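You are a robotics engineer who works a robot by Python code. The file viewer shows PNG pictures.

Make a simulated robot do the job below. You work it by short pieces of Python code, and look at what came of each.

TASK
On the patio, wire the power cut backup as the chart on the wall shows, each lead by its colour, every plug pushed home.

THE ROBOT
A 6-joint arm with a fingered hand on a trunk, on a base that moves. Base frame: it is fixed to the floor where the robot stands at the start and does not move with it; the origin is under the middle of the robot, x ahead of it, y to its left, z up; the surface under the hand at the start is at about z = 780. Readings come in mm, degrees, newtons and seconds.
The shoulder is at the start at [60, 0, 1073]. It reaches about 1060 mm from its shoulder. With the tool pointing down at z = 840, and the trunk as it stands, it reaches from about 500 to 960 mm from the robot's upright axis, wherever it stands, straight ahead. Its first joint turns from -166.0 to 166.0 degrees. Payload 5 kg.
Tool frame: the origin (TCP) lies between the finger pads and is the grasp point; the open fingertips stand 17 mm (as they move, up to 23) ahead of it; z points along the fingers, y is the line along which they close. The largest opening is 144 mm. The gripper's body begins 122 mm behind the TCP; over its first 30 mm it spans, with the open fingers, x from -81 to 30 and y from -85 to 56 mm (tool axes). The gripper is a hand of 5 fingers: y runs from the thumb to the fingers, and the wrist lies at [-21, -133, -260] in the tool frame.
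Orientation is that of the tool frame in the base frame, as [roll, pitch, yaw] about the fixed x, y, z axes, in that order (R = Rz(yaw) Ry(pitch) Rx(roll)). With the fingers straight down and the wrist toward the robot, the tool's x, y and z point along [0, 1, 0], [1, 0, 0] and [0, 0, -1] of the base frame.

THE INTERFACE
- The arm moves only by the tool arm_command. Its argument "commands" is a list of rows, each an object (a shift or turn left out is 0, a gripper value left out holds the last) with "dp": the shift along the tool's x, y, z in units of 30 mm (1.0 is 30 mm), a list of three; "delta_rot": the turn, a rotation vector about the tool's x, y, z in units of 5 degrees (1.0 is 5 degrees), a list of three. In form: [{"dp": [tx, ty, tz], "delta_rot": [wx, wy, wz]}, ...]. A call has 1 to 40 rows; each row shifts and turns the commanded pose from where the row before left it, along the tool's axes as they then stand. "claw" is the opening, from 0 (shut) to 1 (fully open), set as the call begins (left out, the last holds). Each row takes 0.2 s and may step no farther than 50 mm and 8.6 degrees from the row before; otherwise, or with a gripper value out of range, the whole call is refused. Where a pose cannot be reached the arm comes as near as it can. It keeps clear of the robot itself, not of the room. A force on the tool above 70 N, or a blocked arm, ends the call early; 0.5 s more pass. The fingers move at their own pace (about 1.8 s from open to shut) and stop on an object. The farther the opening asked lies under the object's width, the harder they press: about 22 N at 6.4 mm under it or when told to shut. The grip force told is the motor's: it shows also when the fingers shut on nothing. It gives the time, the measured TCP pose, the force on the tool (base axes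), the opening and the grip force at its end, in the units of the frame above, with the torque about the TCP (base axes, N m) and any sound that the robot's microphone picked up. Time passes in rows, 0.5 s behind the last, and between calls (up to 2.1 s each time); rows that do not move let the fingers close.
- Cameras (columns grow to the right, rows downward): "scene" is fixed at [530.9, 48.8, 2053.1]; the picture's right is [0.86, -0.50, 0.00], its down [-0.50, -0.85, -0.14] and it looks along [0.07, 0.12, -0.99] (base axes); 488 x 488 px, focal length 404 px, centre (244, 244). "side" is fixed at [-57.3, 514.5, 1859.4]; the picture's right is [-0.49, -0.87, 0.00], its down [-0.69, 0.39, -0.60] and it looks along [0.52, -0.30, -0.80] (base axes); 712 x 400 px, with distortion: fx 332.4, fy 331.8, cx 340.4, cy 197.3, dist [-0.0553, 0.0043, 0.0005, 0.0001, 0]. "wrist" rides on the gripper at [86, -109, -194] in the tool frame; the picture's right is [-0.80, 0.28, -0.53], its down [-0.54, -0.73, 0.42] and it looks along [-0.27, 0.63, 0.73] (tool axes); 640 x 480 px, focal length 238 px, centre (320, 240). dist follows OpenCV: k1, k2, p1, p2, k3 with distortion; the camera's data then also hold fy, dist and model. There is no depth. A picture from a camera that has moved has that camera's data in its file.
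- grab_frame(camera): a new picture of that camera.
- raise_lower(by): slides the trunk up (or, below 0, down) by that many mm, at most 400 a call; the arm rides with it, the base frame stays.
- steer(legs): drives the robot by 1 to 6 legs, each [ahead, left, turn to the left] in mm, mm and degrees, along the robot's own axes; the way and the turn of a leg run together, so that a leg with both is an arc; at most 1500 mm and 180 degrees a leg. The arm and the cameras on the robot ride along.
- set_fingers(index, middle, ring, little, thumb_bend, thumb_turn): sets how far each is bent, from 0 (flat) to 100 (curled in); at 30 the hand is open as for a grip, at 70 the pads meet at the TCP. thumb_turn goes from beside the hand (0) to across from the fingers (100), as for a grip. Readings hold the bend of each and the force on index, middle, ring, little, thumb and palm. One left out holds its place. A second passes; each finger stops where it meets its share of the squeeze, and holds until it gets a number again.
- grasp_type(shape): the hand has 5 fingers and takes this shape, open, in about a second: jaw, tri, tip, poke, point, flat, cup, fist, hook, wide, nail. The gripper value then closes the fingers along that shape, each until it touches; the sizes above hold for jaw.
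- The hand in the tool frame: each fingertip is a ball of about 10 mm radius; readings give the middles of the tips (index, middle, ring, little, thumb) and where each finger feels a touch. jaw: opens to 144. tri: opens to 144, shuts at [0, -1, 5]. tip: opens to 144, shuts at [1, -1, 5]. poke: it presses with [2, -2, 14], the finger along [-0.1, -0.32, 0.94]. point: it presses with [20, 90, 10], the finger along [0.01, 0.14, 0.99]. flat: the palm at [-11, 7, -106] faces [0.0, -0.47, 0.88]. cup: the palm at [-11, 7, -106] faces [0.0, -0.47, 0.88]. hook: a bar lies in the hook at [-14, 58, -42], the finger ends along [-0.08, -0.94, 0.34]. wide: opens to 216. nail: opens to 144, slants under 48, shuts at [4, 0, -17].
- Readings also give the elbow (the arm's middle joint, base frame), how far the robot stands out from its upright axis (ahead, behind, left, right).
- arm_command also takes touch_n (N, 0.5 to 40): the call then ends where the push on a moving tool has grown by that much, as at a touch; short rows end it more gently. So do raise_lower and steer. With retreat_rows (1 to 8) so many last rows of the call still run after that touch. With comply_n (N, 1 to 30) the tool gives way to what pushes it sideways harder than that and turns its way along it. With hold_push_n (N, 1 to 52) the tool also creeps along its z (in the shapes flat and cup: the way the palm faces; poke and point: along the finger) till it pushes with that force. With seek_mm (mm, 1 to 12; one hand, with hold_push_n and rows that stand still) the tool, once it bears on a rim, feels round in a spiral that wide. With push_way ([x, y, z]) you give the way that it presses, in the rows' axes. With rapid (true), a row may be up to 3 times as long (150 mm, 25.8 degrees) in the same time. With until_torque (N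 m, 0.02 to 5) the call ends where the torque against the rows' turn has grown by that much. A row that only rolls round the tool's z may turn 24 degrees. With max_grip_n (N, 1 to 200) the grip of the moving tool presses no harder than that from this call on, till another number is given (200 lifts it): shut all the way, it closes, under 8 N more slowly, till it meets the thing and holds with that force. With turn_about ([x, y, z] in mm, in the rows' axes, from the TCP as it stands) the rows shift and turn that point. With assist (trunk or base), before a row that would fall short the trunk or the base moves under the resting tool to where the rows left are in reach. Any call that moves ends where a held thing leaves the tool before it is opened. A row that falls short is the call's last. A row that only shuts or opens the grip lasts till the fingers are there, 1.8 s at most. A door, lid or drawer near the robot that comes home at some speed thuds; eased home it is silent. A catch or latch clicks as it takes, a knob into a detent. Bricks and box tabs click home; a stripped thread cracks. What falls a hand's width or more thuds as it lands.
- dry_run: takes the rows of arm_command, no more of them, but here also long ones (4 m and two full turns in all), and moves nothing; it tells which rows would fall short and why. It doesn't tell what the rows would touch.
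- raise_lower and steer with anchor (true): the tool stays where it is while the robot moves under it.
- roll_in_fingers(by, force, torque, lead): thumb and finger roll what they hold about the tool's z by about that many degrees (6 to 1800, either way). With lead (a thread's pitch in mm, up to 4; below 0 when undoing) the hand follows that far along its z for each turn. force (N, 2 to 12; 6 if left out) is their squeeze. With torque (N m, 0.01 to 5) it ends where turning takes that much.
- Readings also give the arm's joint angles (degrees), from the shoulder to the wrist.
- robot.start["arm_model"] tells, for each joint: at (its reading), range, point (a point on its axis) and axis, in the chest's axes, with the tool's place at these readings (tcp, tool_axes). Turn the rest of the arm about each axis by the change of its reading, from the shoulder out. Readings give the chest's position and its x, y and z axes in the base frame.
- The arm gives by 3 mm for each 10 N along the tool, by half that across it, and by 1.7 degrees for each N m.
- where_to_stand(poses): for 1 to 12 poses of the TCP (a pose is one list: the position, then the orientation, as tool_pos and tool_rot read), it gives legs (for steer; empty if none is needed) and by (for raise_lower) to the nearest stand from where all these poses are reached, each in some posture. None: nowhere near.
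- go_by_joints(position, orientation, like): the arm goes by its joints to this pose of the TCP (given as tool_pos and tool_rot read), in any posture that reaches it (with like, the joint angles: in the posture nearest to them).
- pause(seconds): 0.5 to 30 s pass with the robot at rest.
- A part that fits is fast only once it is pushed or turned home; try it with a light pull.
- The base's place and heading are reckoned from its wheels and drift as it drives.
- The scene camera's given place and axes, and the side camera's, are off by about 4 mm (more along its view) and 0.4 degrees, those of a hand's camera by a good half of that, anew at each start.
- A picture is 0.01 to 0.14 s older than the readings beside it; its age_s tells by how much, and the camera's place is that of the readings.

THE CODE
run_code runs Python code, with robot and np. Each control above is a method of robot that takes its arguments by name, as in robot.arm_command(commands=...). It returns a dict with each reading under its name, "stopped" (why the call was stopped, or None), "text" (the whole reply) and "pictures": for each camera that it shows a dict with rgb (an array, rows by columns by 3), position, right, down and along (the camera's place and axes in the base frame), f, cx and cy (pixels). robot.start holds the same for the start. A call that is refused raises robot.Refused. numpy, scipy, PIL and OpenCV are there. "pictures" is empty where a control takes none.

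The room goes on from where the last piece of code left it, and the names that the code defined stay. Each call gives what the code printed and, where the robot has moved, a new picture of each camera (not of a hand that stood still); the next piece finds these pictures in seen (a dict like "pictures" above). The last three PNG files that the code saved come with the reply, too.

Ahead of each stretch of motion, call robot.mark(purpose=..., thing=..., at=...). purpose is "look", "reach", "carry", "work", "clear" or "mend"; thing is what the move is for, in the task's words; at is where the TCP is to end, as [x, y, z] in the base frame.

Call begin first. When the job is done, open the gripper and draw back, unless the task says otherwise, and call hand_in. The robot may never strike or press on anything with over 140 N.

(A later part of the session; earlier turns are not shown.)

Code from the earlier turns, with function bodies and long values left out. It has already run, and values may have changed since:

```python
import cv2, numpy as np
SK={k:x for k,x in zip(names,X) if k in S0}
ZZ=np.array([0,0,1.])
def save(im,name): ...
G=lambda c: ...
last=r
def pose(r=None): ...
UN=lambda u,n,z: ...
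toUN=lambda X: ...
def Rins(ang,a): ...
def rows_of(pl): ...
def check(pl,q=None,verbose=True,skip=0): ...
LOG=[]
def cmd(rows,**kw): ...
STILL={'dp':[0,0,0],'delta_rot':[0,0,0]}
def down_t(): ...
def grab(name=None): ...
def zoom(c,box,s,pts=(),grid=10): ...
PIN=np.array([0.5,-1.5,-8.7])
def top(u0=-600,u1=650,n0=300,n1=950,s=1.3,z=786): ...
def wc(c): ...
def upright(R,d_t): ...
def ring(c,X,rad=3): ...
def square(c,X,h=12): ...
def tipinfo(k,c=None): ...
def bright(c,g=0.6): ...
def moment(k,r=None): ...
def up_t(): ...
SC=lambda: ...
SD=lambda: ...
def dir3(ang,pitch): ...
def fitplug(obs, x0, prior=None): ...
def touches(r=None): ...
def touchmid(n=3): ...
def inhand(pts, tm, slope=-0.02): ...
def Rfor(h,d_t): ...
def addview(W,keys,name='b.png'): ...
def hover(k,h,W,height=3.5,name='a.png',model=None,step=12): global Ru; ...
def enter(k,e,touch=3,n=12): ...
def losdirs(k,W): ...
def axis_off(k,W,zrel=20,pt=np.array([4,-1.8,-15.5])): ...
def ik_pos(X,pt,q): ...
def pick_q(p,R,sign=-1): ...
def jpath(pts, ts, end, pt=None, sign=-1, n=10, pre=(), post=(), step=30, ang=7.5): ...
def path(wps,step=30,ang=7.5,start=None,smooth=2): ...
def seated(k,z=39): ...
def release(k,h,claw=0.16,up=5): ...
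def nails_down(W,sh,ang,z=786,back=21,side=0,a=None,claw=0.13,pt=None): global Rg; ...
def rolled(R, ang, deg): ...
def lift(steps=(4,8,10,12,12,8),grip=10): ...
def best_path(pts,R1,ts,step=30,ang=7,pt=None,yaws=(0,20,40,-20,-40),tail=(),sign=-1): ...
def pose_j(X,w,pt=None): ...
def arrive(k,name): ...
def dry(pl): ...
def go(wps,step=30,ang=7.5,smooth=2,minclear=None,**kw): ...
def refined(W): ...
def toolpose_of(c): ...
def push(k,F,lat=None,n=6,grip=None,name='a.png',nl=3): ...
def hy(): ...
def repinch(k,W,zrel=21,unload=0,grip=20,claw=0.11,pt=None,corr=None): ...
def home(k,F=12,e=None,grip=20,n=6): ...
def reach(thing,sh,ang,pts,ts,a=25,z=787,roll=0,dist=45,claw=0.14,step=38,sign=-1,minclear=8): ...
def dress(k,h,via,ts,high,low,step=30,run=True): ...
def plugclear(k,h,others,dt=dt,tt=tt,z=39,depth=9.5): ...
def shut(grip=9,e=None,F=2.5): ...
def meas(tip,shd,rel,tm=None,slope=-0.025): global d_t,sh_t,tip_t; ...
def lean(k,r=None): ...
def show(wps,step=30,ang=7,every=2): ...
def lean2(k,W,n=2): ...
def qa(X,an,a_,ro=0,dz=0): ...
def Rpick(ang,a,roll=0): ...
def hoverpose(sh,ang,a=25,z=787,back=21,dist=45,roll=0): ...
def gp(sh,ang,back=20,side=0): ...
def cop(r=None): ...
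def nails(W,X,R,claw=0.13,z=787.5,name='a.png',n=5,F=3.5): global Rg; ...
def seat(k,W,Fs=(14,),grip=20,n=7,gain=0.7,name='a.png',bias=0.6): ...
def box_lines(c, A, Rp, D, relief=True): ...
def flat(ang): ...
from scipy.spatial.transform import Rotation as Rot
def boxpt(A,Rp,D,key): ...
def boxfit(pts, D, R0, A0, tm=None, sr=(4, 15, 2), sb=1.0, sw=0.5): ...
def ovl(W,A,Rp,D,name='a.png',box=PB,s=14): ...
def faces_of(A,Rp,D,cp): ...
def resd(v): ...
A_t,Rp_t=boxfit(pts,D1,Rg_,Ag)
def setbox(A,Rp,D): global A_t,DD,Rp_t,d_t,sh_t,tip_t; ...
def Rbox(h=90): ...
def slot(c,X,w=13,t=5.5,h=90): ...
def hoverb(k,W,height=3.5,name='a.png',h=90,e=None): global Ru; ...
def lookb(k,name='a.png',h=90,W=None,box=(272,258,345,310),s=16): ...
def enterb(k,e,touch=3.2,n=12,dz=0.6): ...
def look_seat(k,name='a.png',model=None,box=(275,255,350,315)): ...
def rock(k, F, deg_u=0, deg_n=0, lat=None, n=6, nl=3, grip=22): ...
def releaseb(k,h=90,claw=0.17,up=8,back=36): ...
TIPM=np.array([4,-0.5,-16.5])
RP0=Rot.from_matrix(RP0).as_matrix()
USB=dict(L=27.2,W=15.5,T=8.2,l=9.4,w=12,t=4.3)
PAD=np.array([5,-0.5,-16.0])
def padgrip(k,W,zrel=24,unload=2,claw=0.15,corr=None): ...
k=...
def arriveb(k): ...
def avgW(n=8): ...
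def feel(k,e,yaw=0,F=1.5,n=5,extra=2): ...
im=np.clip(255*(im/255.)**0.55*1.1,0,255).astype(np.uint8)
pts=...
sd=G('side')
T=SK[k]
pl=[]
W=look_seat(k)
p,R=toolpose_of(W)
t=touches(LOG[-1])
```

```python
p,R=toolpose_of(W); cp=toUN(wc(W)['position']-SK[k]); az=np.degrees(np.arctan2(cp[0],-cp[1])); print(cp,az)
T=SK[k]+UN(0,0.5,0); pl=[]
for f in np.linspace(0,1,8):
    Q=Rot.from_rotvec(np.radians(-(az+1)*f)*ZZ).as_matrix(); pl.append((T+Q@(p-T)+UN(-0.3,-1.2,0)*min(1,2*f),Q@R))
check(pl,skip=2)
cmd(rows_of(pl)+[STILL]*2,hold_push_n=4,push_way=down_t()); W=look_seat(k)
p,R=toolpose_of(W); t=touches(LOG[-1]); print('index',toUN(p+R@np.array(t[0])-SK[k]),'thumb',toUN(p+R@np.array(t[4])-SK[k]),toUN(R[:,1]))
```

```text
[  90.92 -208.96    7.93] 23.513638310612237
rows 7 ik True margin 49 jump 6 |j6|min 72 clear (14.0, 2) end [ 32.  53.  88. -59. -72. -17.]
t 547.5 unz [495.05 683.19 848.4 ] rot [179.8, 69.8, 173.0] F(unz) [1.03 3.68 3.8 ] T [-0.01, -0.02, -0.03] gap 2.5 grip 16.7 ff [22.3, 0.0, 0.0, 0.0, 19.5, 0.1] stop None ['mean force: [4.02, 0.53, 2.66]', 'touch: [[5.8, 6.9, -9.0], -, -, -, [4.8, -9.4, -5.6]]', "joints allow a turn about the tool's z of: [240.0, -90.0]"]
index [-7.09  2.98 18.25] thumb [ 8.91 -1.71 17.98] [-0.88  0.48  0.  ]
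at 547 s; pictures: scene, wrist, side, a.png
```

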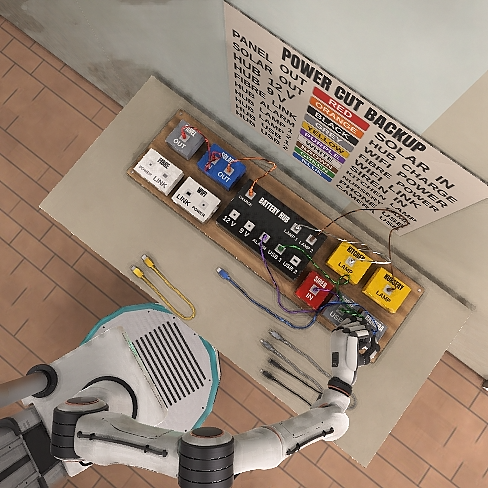

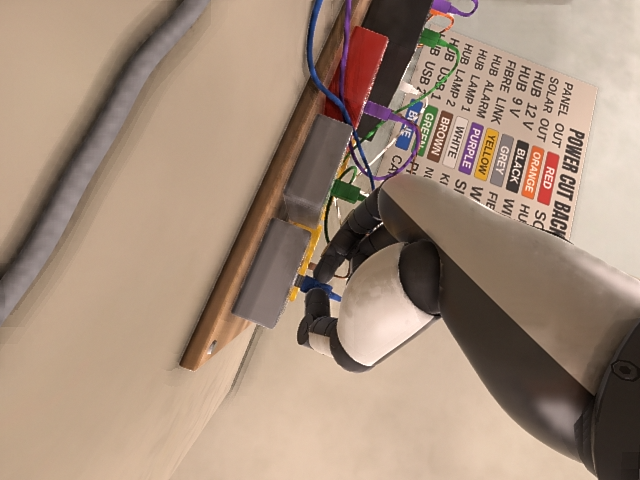

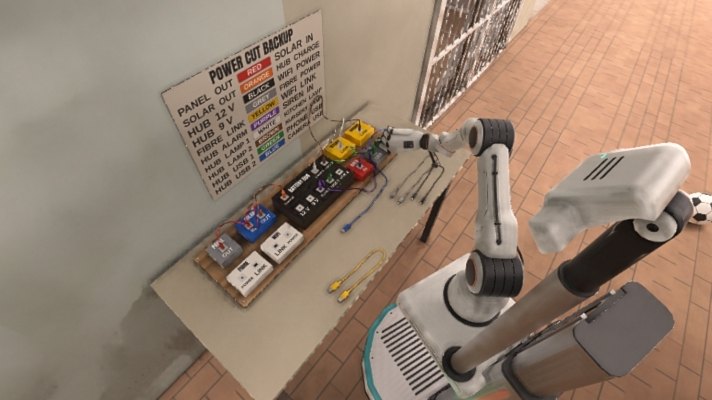

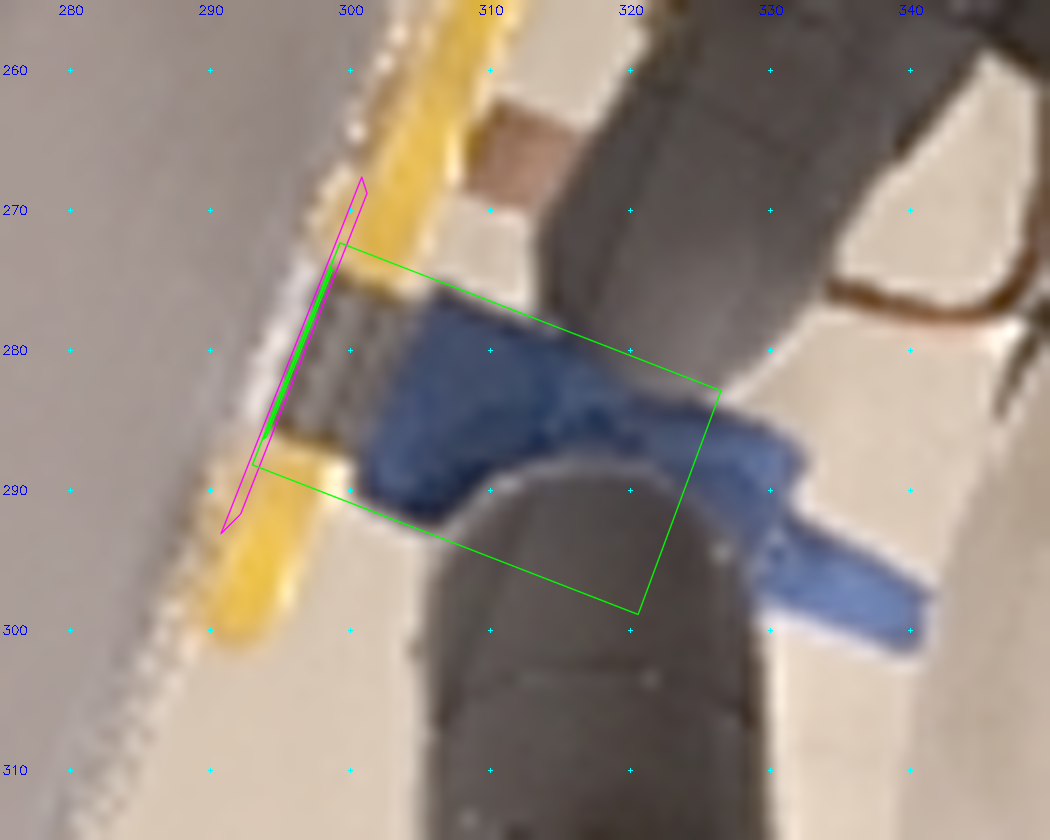

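```python
import inspect
print(last['text'])
W=look_seat(k,'a.png',box=(265,240,360,320))
save(zoom(bright(W),(200,180,420,345),5),'b.png')
save(top(),'c.png')
print(toUN(pose()[0]), lean2(k,W,1))
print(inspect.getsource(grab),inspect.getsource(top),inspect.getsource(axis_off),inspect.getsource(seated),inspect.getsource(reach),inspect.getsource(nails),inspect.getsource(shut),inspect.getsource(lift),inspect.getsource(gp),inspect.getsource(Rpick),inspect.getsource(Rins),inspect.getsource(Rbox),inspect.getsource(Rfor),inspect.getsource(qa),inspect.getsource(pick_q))
print(PIN,PAD,TIPM)
```

```text
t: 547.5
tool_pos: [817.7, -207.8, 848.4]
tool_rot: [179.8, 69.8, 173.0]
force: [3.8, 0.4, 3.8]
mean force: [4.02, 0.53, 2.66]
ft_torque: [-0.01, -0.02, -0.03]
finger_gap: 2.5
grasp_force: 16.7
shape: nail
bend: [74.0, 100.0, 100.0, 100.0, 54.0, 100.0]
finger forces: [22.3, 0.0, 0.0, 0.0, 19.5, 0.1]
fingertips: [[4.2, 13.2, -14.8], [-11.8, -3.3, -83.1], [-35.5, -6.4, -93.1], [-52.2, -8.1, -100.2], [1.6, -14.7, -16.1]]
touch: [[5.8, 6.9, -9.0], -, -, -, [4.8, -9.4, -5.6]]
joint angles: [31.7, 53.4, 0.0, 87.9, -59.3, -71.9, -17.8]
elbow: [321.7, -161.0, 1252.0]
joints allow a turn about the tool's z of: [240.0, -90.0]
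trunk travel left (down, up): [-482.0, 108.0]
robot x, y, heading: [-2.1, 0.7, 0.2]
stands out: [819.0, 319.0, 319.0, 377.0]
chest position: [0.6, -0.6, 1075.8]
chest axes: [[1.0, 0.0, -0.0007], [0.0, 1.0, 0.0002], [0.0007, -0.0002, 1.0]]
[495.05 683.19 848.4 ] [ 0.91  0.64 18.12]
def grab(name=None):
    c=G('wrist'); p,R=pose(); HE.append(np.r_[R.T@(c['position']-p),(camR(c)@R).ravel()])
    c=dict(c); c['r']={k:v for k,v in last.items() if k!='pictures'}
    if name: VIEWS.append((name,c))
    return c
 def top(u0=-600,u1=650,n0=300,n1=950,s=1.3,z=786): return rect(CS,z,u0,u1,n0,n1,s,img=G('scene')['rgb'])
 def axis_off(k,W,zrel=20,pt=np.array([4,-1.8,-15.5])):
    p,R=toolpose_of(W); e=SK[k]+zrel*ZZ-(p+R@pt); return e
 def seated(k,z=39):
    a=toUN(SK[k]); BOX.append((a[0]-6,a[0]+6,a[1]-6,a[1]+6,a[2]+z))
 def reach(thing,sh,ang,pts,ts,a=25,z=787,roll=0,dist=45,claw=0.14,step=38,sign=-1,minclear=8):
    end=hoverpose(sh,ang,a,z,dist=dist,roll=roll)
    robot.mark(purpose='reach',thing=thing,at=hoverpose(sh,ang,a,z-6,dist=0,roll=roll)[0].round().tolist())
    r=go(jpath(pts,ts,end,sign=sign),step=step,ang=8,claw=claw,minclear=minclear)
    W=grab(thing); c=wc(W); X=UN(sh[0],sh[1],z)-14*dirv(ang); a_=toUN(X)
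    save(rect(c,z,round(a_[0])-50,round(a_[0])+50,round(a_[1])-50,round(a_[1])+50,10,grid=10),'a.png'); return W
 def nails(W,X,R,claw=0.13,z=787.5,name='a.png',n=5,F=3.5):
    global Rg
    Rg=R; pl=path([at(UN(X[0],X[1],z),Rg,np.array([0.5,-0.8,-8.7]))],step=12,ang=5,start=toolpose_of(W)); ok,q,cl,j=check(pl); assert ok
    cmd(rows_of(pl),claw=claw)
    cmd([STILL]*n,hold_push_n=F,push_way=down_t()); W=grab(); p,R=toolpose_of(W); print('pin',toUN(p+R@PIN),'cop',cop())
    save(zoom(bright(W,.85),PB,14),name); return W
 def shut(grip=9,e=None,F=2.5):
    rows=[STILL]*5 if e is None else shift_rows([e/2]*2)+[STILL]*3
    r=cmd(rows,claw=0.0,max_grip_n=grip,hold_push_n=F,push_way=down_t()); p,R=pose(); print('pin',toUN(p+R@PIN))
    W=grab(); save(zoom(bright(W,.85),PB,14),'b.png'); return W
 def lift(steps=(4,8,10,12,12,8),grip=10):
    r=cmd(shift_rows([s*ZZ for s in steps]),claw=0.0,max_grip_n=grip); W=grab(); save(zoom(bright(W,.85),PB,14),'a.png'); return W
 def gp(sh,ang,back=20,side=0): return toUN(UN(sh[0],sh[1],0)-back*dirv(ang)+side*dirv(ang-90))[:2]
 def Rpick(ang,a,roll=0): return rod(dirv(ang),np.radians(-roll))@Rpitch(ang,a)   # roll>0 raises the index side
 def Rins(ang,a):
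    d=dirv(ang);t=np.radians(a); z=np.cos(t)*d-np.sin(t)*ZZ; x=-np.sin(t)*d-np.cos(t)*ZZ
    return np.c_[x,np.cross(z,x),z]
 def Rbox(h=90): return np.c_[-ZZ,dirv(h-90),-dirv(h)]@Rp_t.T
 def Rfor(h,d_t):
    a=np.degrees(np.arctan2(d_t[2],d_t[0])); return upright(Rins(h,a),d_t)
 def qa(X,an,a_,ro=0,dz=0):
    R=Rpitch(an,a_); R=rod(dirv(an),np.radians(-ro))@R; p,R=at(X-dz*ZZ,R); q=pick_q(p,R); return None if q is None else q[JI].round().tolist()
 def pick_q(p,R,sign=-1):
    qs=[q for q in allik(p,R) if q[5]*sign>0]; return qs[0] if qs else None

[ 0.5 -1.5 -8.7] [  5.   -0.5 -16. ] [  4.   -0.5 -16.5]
at 547 s; pictures: a.png, b.png, c.png
```

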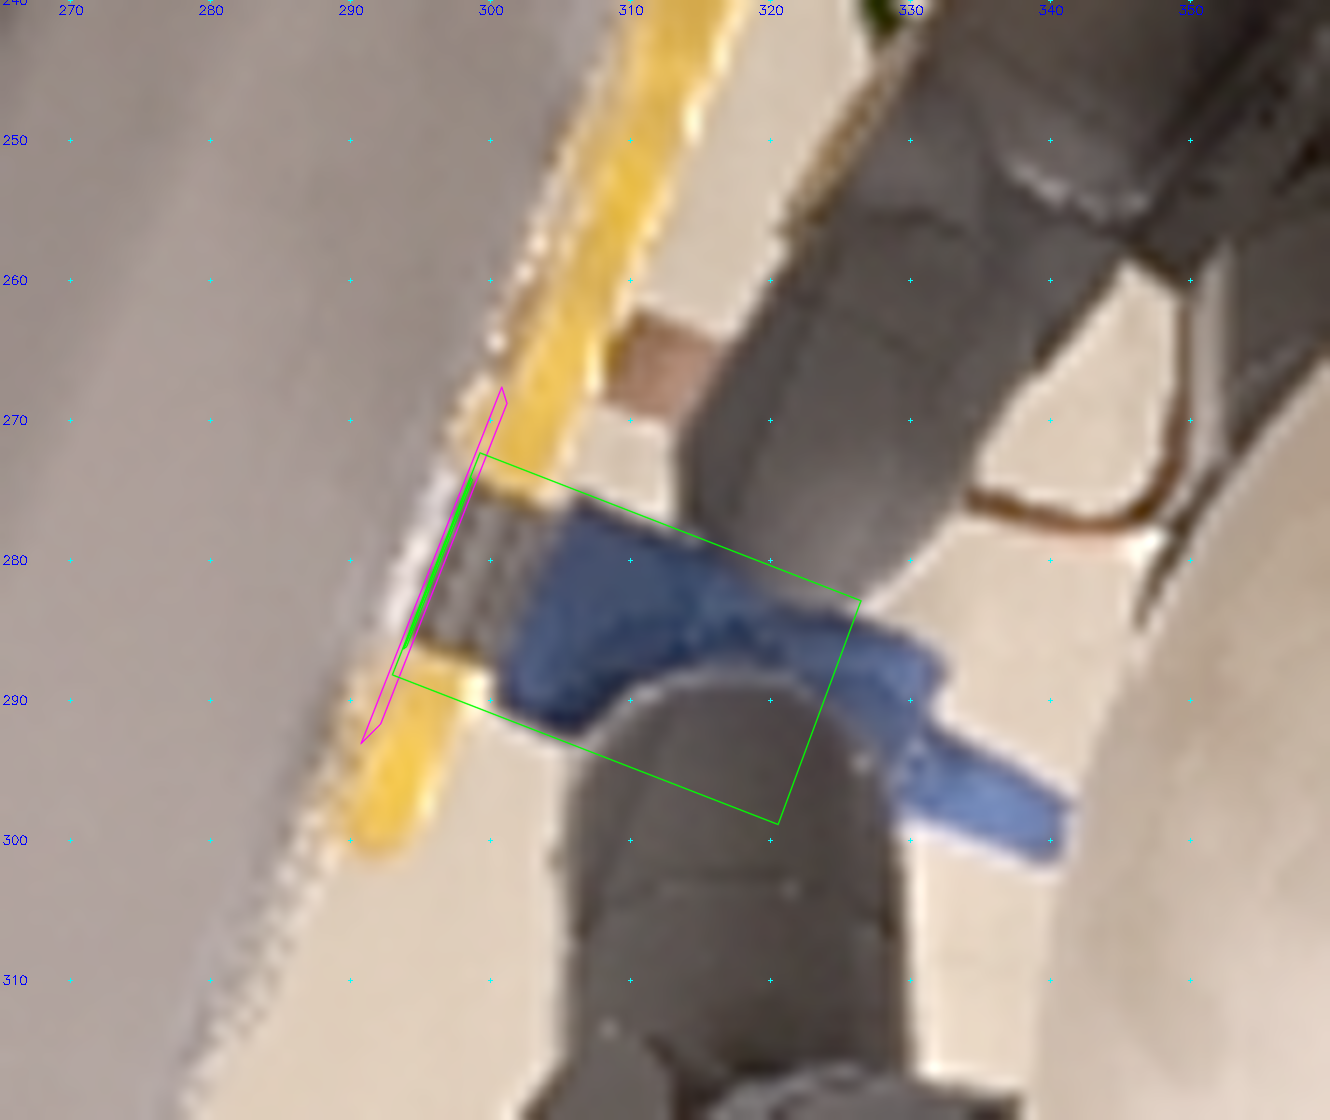

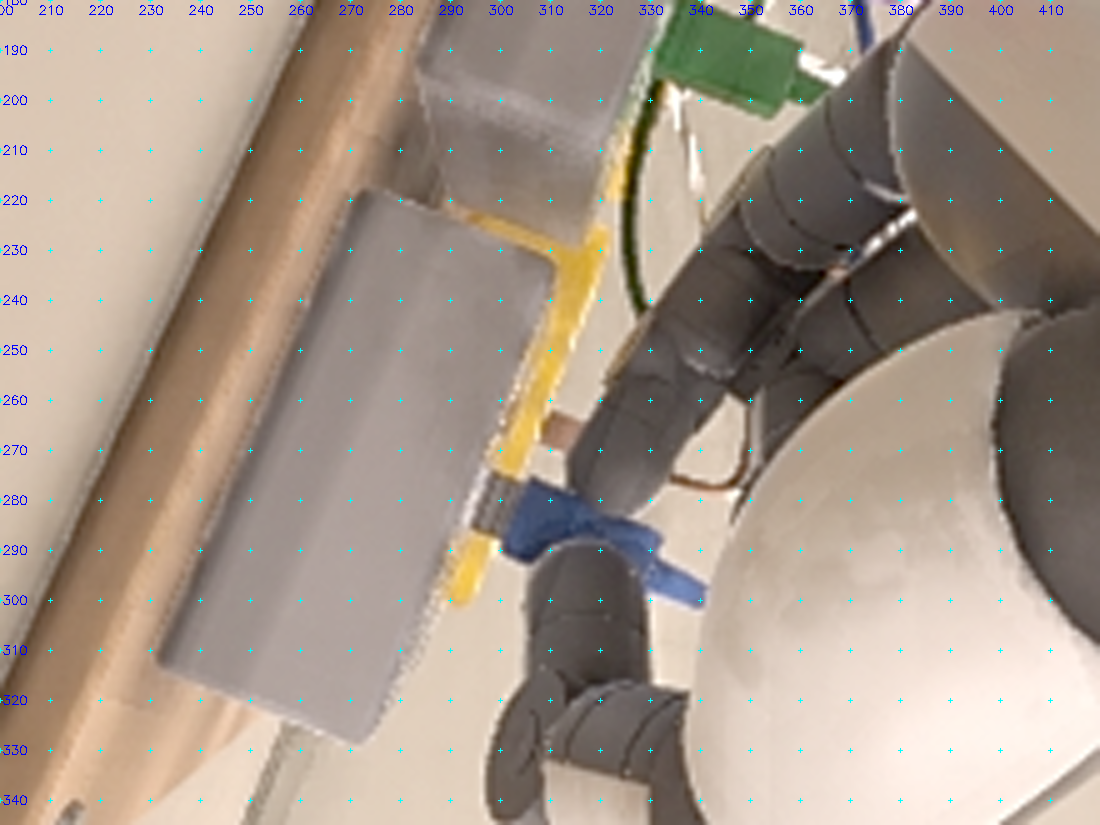

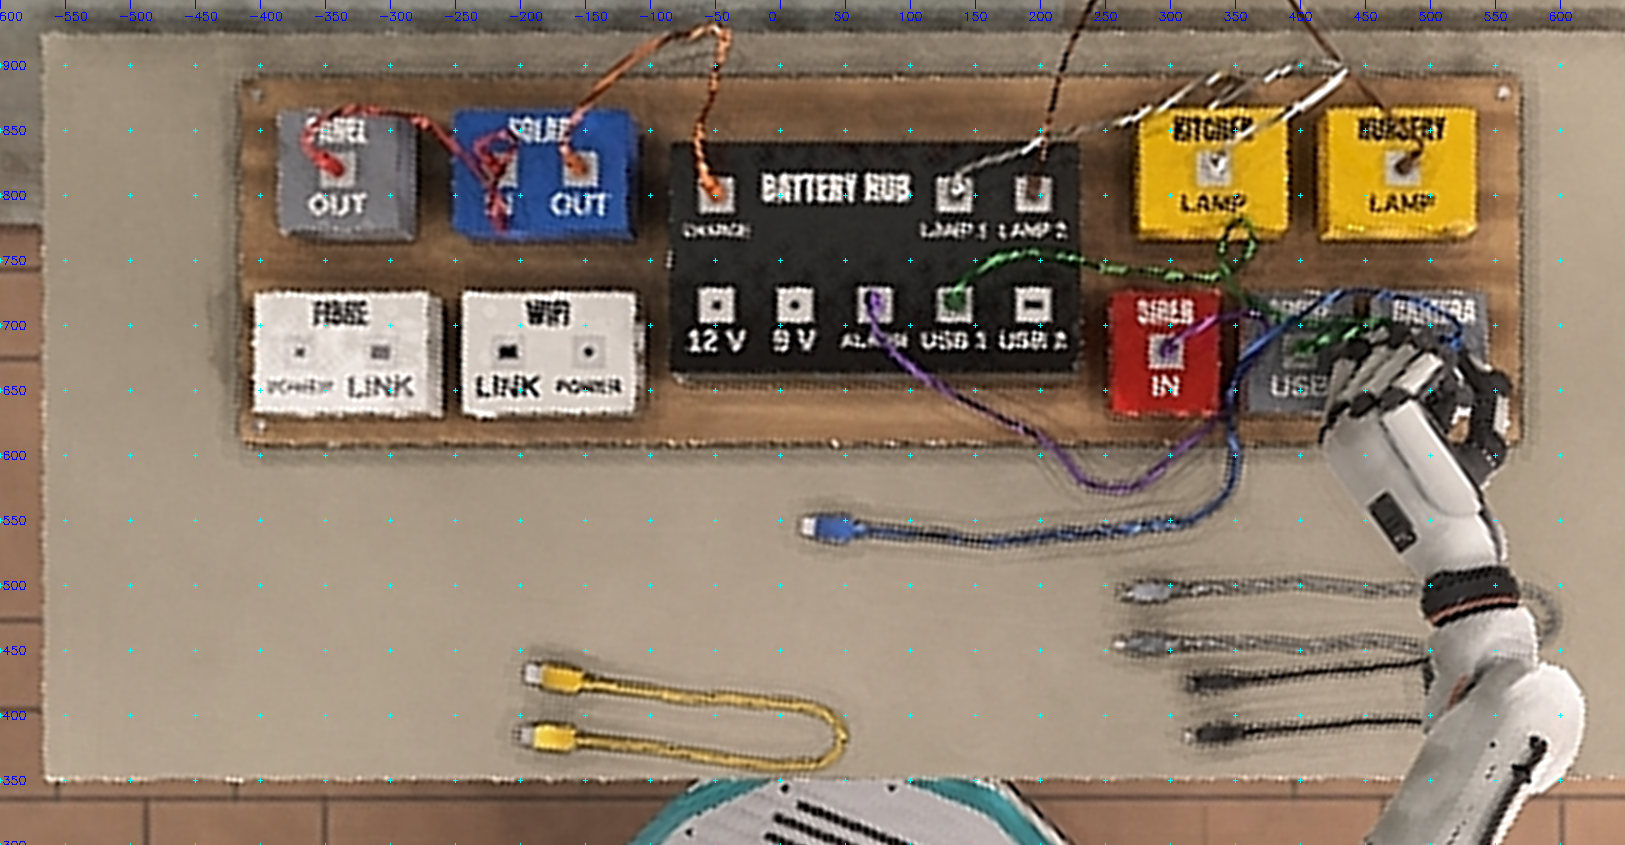

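```python
p,R=pose()
print([toUN(p+R@np.array(t)-SK[k]) for t in (last['fingertips'][0],last['fingertips'][4])])
robot.mark(purpose='work',thing='blue plug into CAMERA',at=(pose()[0]-7*ZZ).round().tolist())
W=push(k,5,UN(-0.1,1.1,0),n=6,nl=3,grip=22)
print(toUN(last['force']),toUN(np.array(last['mean force'])),last['finger_gap'],lean2(k,W,1))
W=look_seat(k,'a.png',box=(265,240,360,320))
```

```text
[array([-15.53,   2.08,  22.65]), array([  8.85, -11.51,  25.5 ])]
t 548.8 unz [495.08 683.28 848.3 ] rot [179.1, 69.4, 172.2] F(unz) [-0.45  0.5   5.7 ] T [0.0, 0.02, -0.03] gap 2.1 grip 22.0 ff [26.6, 0.0, 0.0, 0.1, 23.6, 0.1] stop None ['mean force: [1.91, 0.07, 4.76]', 'touch: [[4.2, 5.9, -8.9], -, -, -, [4.6, -9.7, -5.7]]', "joints allow a turn about the tool's z of: [240.0, -90.0]"]
tip [ 0.98 -0.38 -2.5 ] F along h,y [0.23 0.63] mean [1.89 0.3 ] 
[-0.45  0.5   5.7 ] [0.64 1.8  4.76] 2.1 [ 1.83  0.29 19.48]
at 549 s; pictures: scene, wrist, side, a.png
```

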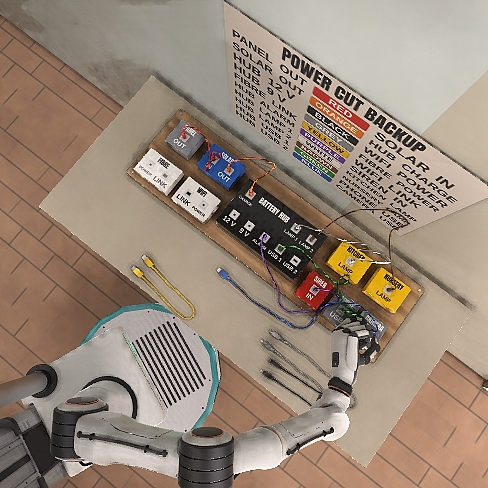

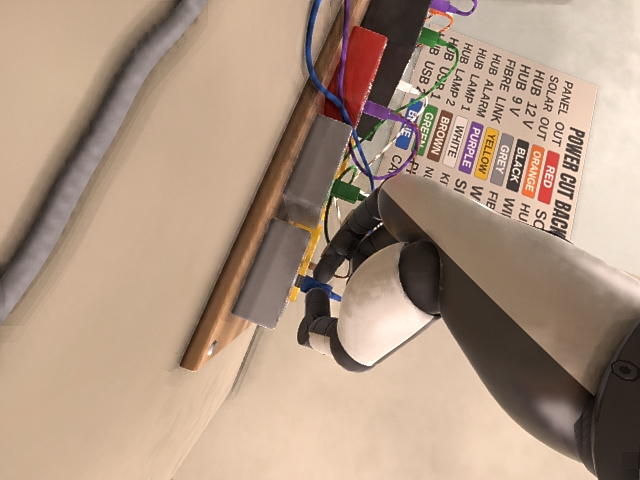

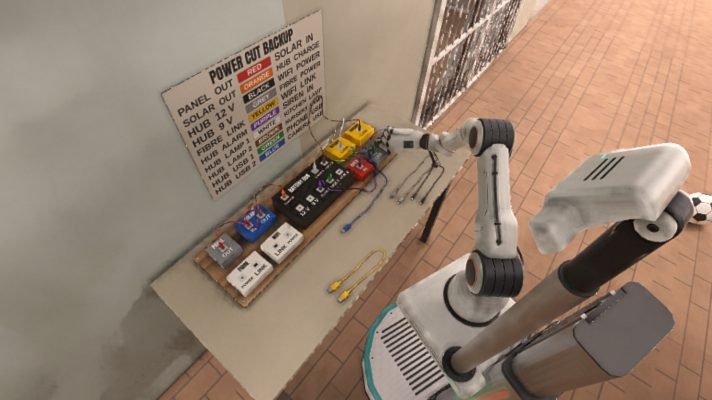

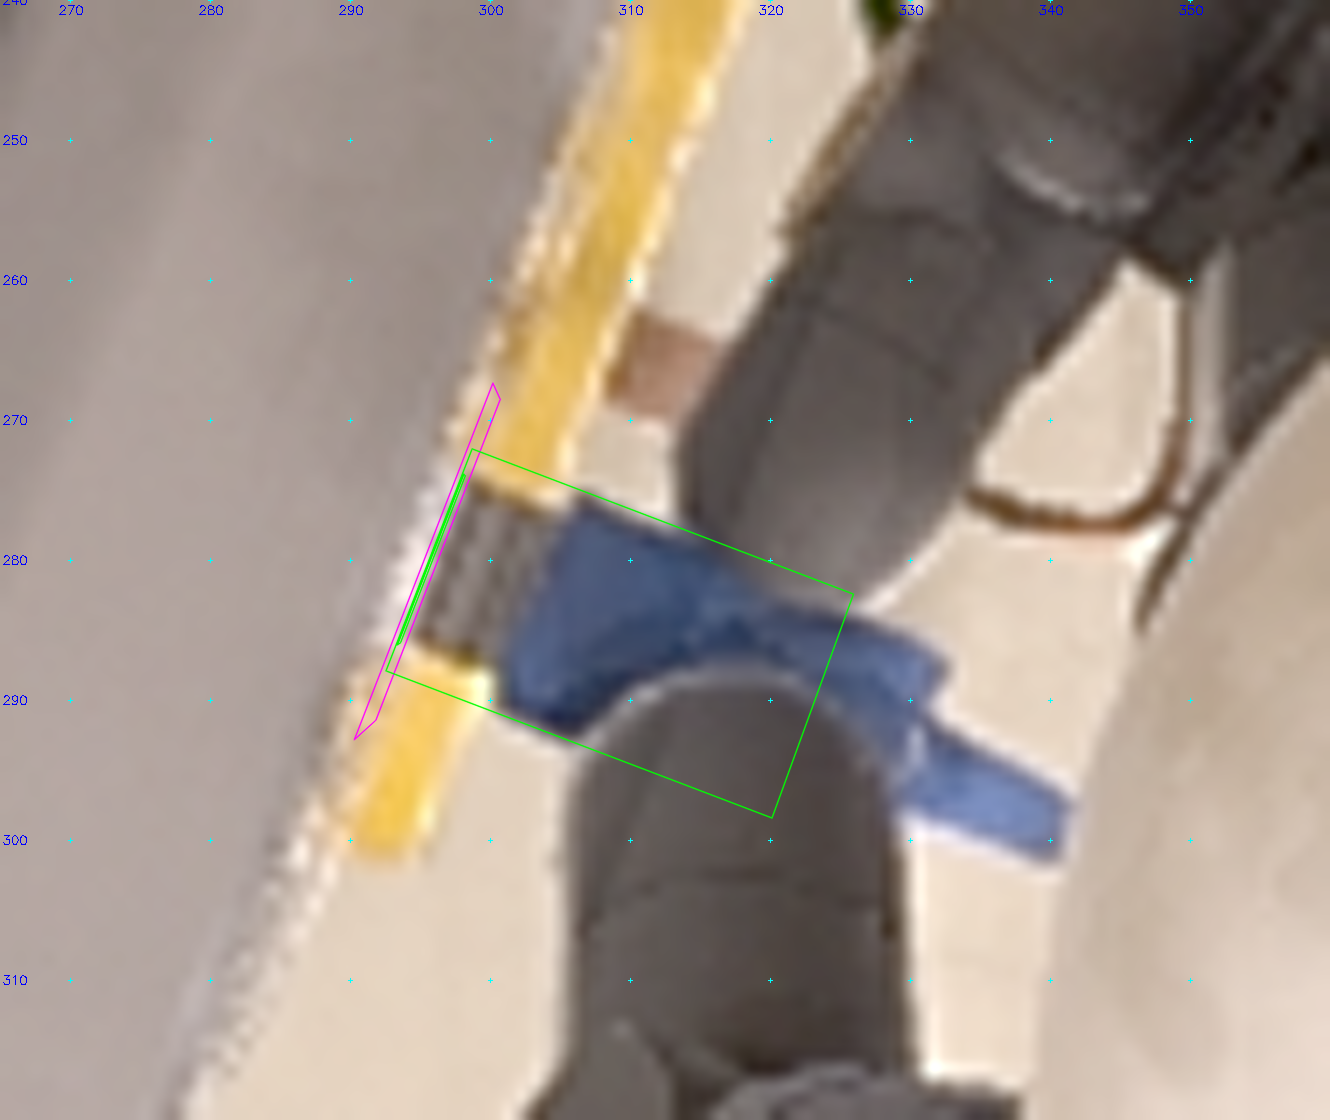

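```python
W=rock(k,10,1.0,0,UN(0.2,0.3,0),n=6,nl=3,grip=22)
print(toUN(last['force']),toUN(np.array(last['mean force'])),last['finger_gap'],lean2(k,W,1))
W=look_seat(k,'a.png',box=(265,240,360,320))
```

```text
t 550.2 unz [495.27 683.21 847.9 ] rot [177.1, 69.1, 170.1] F(unz) [1.54 0.89 9.3 ] T [-0.02, 0.0, -0.01] gap 2.1 grip 21.9 ff [29.4, 0.0, 0.0, 0.0, 24.9, 0.0] stop None ['mean force: [0.45, -0.63, 9.75]', 'touch: [[2.6, 6.4, -9.6], -, -, -, [5.1, -9.7, -6.3]]', "joints allow a turn about the tool's z of: [240.0, -90.0]"]
lean [ 1.7   0.57 19.01] [4.2, 13.2, -14.8] [0.6, -14.6, -15.6] 
[1.54 0.89 9.3 ] [0.75 0.19 9.75] 2.1 [ 1.7   0.57 19.01]
at 550 s; pictures: scene, wrist, side, a.png
```

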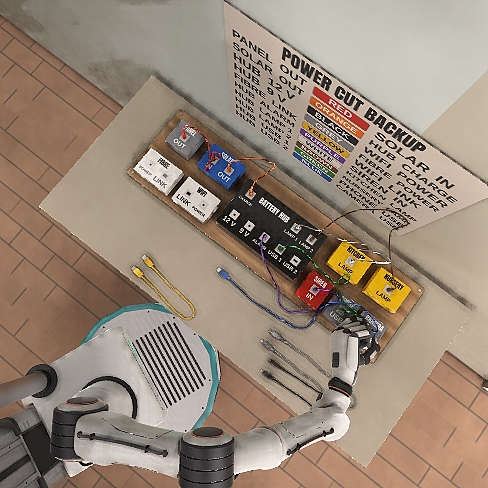

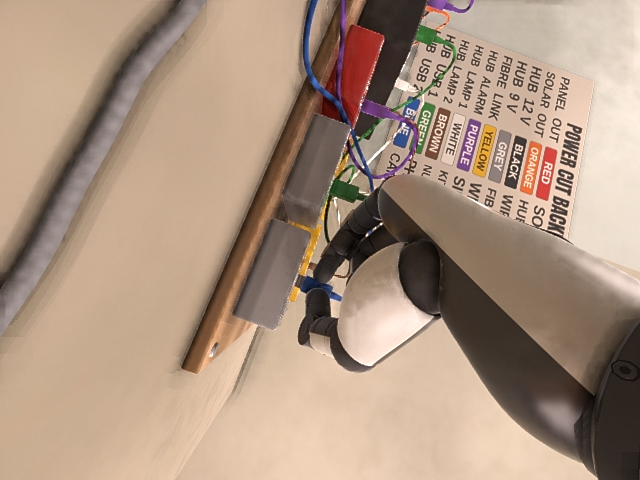

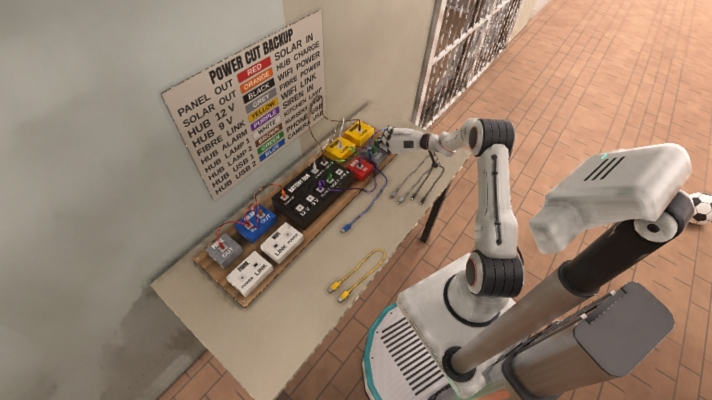

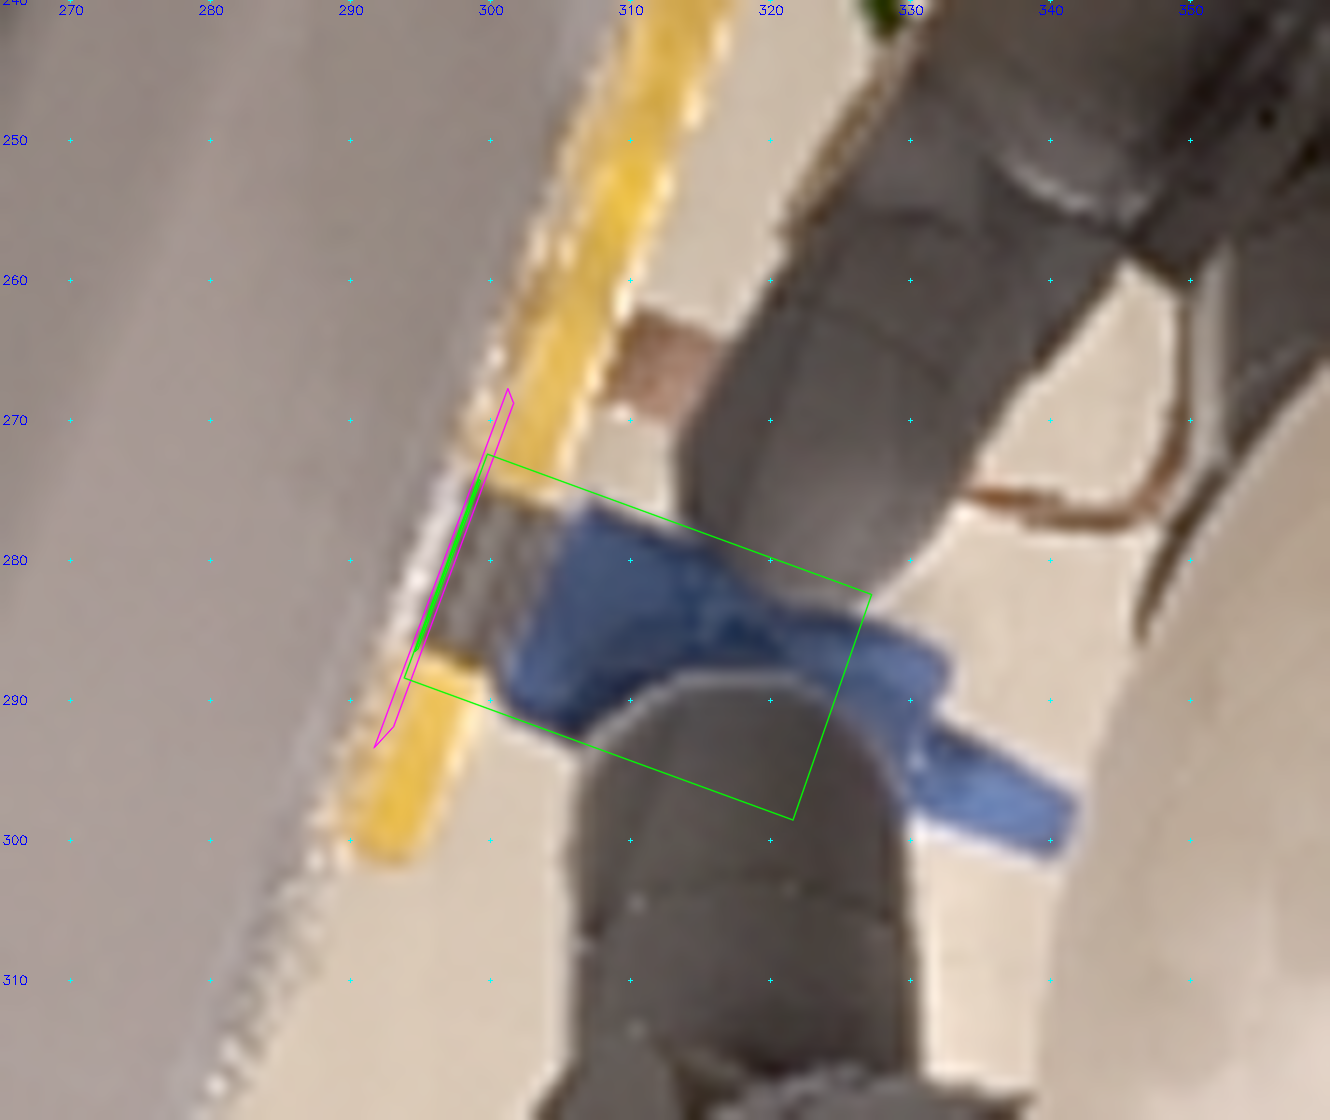

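```python
for i,l in enumerate(LOG):
    if l.get('t',0)>440:
        t=touches(l)
        print(i,l['t'],toUN(np.array(l['tool_pos'])).round(1),'gap',l['finger_gap'],'g',l['grasp_force'],'F',toUN(np.array(l['force'])).round(1),'T',l['ft_torque'],l['fingertips'][0],l['fingertips'][4],None if not t else (t[0],t[4]),'SNAP' if 'heard' in l['text'] else '')
```

```text
184 440.4 [-303.1  606.8  825.8] gap 3.8 g 0.0 F [ 0.2 -0.5  0.2] T [0.01, -0.02, 0.02] [5.6, 12.4, -15.5] [2.8, -12.3, -18.8] None 
185 441.9 [-303.   615.8  795.1] gap 0.0 g 2.8 F [0.6 0.1 0. ] T [-0.02, 0.0, 0.02] [4.6, 9.3, -16.0] [3.5, -9.4, -18.0] None 
186 444.4 [-303.5  568.6  791.2] gap 0.0 g 3.3 F [-0.1  1.   2.2] T [-0.03, -0.02, 0.02] [4.6, 9.3, -16.0] [1.9, -9.2, -18.1] None 
187 447.8 [-288.5  517.7  822.6] gap 26.2 g 0.1 F [0.5 0.4 0.1] T [0.01, -0.03, 0.03] [2.3, 23.9, -14.5] [2.5, -24.2, -18.0] None 
188 449.5 [-290.2  546.7  778.7] gap 25.0 g 0.0 F [-0.5  0.4  0.6] T [-0.01, -0.01, -0.02] [3.8, 23.4, -15.2] [3.3, -23.4, -18.1] None 
189 450.8 [-291.4  547.4  776.3] gap 25.0 g 0.0 F [-0.1 -0.4  2.2] T [-0.07, 0.06, 0.03] [3.8, 23.4, -15.2] [3.1, -23.6, -17.3] (None, [-4.2, -26.8, -8.3]) 
190 453.2 [-291.8  548.2  775.9] gap 10.1 g 10.0 F [1.7 0.2 2.7] T [0.0, -0.01, 0.03] [5.3, 13.7, -15.8] [2.2, -18.2, -17.7] ([0.0, 6.2, -10.6], [0.6, -10.5, -10.3]) 
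191 454.9 [-292.1  548.1  828.1] gap 9.9 g 6.2 F [ 0.3 -0.8 -0.7] T [0.0, -0.03, 0.01] [5.5, 13.4, -15.2] [3.7, -18.9, -17.8] ([-0.9, 6.1, -8.5], [-1.6, -9.6, -8.5]) 
192 461.5 [391.3 678.2 894.9] gap 6.1 g 6.2 F [ 0.1 -0.1  0.7] T [-0.01, -0.01, 0.0] [4.3, 12.9, -15.3] [3.1, -18.2, -17.2] ([-1.7, 6.0, -6.6], [-1.5, -10.1, -6.9]) 
193 462.9 [390.1 679.4 857.5] gap 6.2 g 6.4 F [-1.  -0.6  0. ] T [0.01, 0.0, -0.02] [4.3, 12.9, -15.3] [3.1, -18.2, -17.2] ([-2.3, 5.6, -7.1], [-1.8, -10.1, -6.5]) 
194 465.6 [388.2 679.9 851.3] gap 6.2 g 9.6 F [ 1.1 -0.5  0.1] T [-0.07, -0.04, 0.0] [4.3, 12.9, -15.3] [1.7, -18.0, -17.1] ([-2.2, 5.5, -7.0], [-3.0, -9.6, -7.0]) 
195 467.3 [389.5 677.8 842.6] gap 5.6 g 21.4 F [-0.6 -0.4  5. ] T [-0.01, 0.01, 0.0] [4.3, 12.9, -15.3] [1.8, -16.6, -18.8] ([-3.1, 5.5, -6.9], [-3.3, -9.7, -7.0]) 
196 468.8 [389.  692.2 848.6] gap 23.3 g 0.1 F [ 0.1 -0.2 -0.1] T [-0.01, 0.01, 0.03] [3.0, 23.2, -16.3] [2.9, -25.0, -18.0] None 
197 470.9 [390.3 692.6 849. ] gap 10.8 g 21.9 F [-1.3  1.7  0.4] T [0.03, 0.04, -0.02] [3.4, 13.6, -17.6] [2.5, -16.6, -18.7] ([3.7, 7.5, -17.2], [3.3, -9.1, -17.8]) 
198 472.9 [389.5 692.3 840.5] gap 11.2 g 21.2 F [-5.4  1.1 15. ] T [-0.08, 0.26, -0.05] [3.9, 15.6, -16.3] [1.1, -16.0, -19.4] ([4.1, 7.9, -17.2], [0.7, -7.2, -18.9]) SNAP
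199 475.2 [390.7 643.9 864.4] gap 26.3 g 0.0 F [-0.7  1.   0.5] T [0.01, 0.01, 0.0] [2.8, 23.7, -15.9] [2.6, -23.6, -18.0] None 
200 478.4 [133.  713.8 877.3] gap 22.0 g 0.0 F [ 0.  -0.8  1.2] T [0.01, 0.0, 0.06] [2.2, 22.0, -16.4] [3.4, -23.3, -17.8] None 
201 479.4 [132.9 719.4 876.4] gap 23.1 g 0.1 F [ 0.5 -1.4  0.4] T [0.01, 0.0, 0.07] [4.3, 21.9, -16.3] [3.4, -23.3, -17.8] None 
202 481.1 [132.7 719.6 876.2] gap 9.7 g 22.0 F [-0.1  0.5  0.3] T [-0.05, -0.06, 0.01] [3.7, 14.7, -15.8] [3.2, -15.5, -17.9] ([2.8, 7.6, -16.4], [2.8, -7.6, -18.3]) 
203 482.3 [133.7 721.6 878. ] gap 9.3 g 21.7 F [ 1.9 -0.6 -8.1] T [0.03, -0.11, 0.04] [3.7, 14.5, -16.1] [5.0, -16.0, -17.8] ([4.2, 7.8, -15.8], [3.8, -7.0, -17.2]) 
204 483.5 [131.7 720.7 874.1] gap 9.7 g 22.0 F [-1.8 -1.2 13.9] T [-0.03, 0.25, 0.0] [3.7, 15.5, -16.7] [1.4, -16.1, -19.6] ([3.7, 8.3, -16.4], [2.4, -8.3, -18.0]) 
205 485.8 [133.6 678.3 891.6] gap 26.0 g 0.1 F [0.2 0.6 0.7] T [0.03, 0.0, -0.01] [3.0, 22.5, -16.8] [2.4, -23.9, -18.3] None 
206 490.7 [-478.3  536.7  827.9] gap 22.3 g 0.1 F [0.4 0.6 0.1] T [0.02, -0.01, 0.0] [4.0, 22.5, -15.1] [2.7, -22.8, -18.2] None 
207 492.5 [-499.6  547.1  779. ] gap 22.8 g 0.1 F [ 0.1 -0.1  1.1] T [0.02, 0.0, 0.02] [3.6, 21.1, -15.9] [2.7, -22.8, -18.2] ([-0.1, 32.1, -9.2], None) 
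208 493.8 [-501.2  548.3  778.5] gap 23.2 g 0.1 F [ 1.3 -1.6  2.8] T [0.09, 0.02, 0.01] [3.6, 21.1, -15.9] [2.7, -22.8, -18.2] ([0.1, 32.3, -9.6], None) 
209 496.3 [-500.7  547.5  777.7] gap 8.7 g 10.3 F [0.6 0.5 2.1] T [-0.06, -0.04, 0.03] [4.0, 13.8, -15.2] [2.8, -18.9, -17.8] ([1.3, 6.1, -9.9], [-2.1, -8.8, -7.8]) 
210 497.9 [-500.8  546.4  830. ] gap 8.7 g 6.5 F [-0.2 -0.1 -0.1] T [-0.03, -0.04, 0.0] [3.9, 14.1, -15.9] [2.8, -18.9, -17.8] ([-0.2, 6.2, -9.0], [-1.2, -9.8, -8.2]) 
211 502.3 [175.1 525.2 936.6] gap 0.0 g 9.1 F [-0.6 -0.1 -0.1] T [0.02, -0.02, -0.02] [6.6, 7.9, -15.0] [3.2, -10.2, -17.0] None SNAP
212 506.1 [ 82.7 461.1 818.1] gap 23.5 g 0.1 F [-0.2  0.7  0.2] T [0.01, -0.03, 0.01] [4.0, 22.8, -16.4] [3.3, -23.7, -16.4] None 
213 507.7 [ 69.6 449.  780.2] gap 23.5 g 0.0 F [-0.1 -0.2  0.2] T [0.01, 0.0, 0.0] [4.0, 22.8, -16.4] [3.3, -23.7, -16.4] None 
214 508.9 [ 69.5 447.6 774. ] gap 24.2 g 0.2 F [ 0.3 -0.3  3. ] T [-0.02, -0.02, 0.03] [4.0, 22.8, -16.4] [3.8, -22.7, -18.0] (None, [-2.2, -18.3, -6.8]) 
215 511.5 [ 69.3 448.4 772.7] gap 12.2 g 11.9 F [0.6 1.7 3.1] T [0.0, -0.02, -0.01] [6.0, 15.3, -16.6] [4.0, -18.3, -18.8] ([4.3, 7.5, -15.9], [2.5, -11.2, -15.1]) 
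216 513.2 [ 68.  447.1 826.1] gap 11.4 g 5.8 F [ 0.3  0.2 -1.2] T [-0.01, 0.02, 0.0] [4.0, 15.0, -16.6] [2.5, -17.3, -18.1] ([3.9, 7.9, -15.9], [3.4, -8.6, -16.3]) 
217 518.0 [-220.8  586.8 1413.3] gap 11.1 g 6.4 F [ 0.   0.  -0.8] T [0.05, -0.01, 0.05] [5.3, 14.3, -16.0] [3.7, -17.4, -18.3] ([2.9, 7.4, -15.0], [4.3, -8.1, -14.8]) 
218 532.0 [490.2 681.7 889.9] gap 11.0 g 6.2 F [-0.3  0.1 -0.4] T [-0.01, 0.01, 0.04] [3.6, 14.3, -16.0] [3.7, -17.4, -18.3] ([1.5, 7.8, -9.7], [3.4, -9.2, -14.8]) 
219 533.5 [493.6 686.7 858.2] gap 10.2 g 6.8 F [ 0.4 -0.3 -0.4] T [0.04, -0.03, -0.01] [4.7, 14.6, -14.8] [3.7, -17.4, -18.3] ([3.1, 8.3, -12.5], [3.7, -8.7, -14.0]) 
220 534.8 [490.4 685.3 852.6] gap 10.4 g 6.5 F [0.6 0.7 0. ] T [-0.04, -0.03, -0.03] [5.0, 15.5, -16.7] [3.3, -17.5, -17.9] ([1.7, 8.5, -12.4], [3.2, -8.7, -14.5]) 
221 536.9 [492.5 684.6 850.8] gap 9.6 g 9.2 F [-0.   0.4  0. ] T [0.03, -0.01, 0.01] [4.4, 15.0, -14.7] [3.1, -16.5, -17.9] ([2.1, 8.2, -10.9], [2.3, -7.6, -14.1]) 
222 538.5 [493.9 685.7 849.2] gap 9.9 g 6.4 F [ 0.2 -0.9  1. ] T [-0.01, 0.0, -0.02] [4.4, 15.0, -14.7] [3.3, -16.8, -17.8] ([3.9, 8.8, -13.4], [2.6, -9.7, -14.1]) 
223 539.5 [491.9 685.4 848.2] gap 9.3 g 13.3 F [-0.5 -0.   3.3] T [-0.01, 0.01, -0.02] [4.4, 15.0, -14.7] [1.6, -16.7, -18.0] ([3.6, 7.6, -12.4], [2.1, -8.4, -13.7]) 
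224 540.6 [492.1 685.4 848.5] gap 8.4 g 6.1 F [-0.7  0.8  0.5] T [0.03, -0.03, 0.05] [4.4, 15.0, -14.7] [3.0, -16.6, -18.1] ([3.8, 7.9, -7.7], [4.0, -8.7, -10.2]) 
225 542.2 [495.5 683.1 848.9] gap 5.3 g 14.2 F [0.5 1.6 3.4] T [-0.03, -0.02, -0.04] [4.3, 13.3, -15.3] [2.4, -15.6, -17.0] ([5.9, 6.9, -9.3], [6.1, -9.3, -7.0]) 
226 543.4 [492.9 682.  849.1] gap 4.4 g 14.6 F [-2.1  0.5  6.5] T [0.04, 0.06, -0.05] [4.3, 13.3, -15.3] [1.6, -14.4, -16.4] ([4.8, 6.8, -8.7], [4.2, -8.5, -7.3]) 
227 544.8 [492.7 684.8 849.4] gap 3.9 g 17.4 F [-1.1  1.8  8.7] T [0.05, 0.06, -0.11] [4.9, 13.6, -14.2] [1.6, -14.4, -16.4] ([5.9, 7.4, -9.0], [1.6, -7.5, -7.0]) 
228 547.5 [495.  683.2 848.4] gap 2.5 g 16.7 F [1.  3.7 3.8] T [-0.01, -0.02, -0.03] [4.2, 13.2, -14.8] [1.6, -14.7, -16.1] ([5.8, 6.9, -9.0], [4.8, -9.4, -5.6]) 
229 548.8 [495.1 683.3 848.3] gap 2.1 g 22.0 F [-0.4  0.5  5.7] T [0.0, 0.02, -0.03] [4.2, 13.2, -14.8] [1.6, -14.7, -16.1] ([4.2, 5.9, -8.9], [4.6, -9.7, -5.7]) 
230 550.2 [495.3 683.2 847.9] gap 2.1 g 21.9 F [1.5 0.9 9.3] T [-0.02, 0.0, -0.01] [4.2, 13.2, -14.8] [0.6, -14.6, -15.6] ([2.6, 6.4, -9.6], [5.1, -9.7, -6.3])
at 550 s; pictures: none, as the robot has not moved
```

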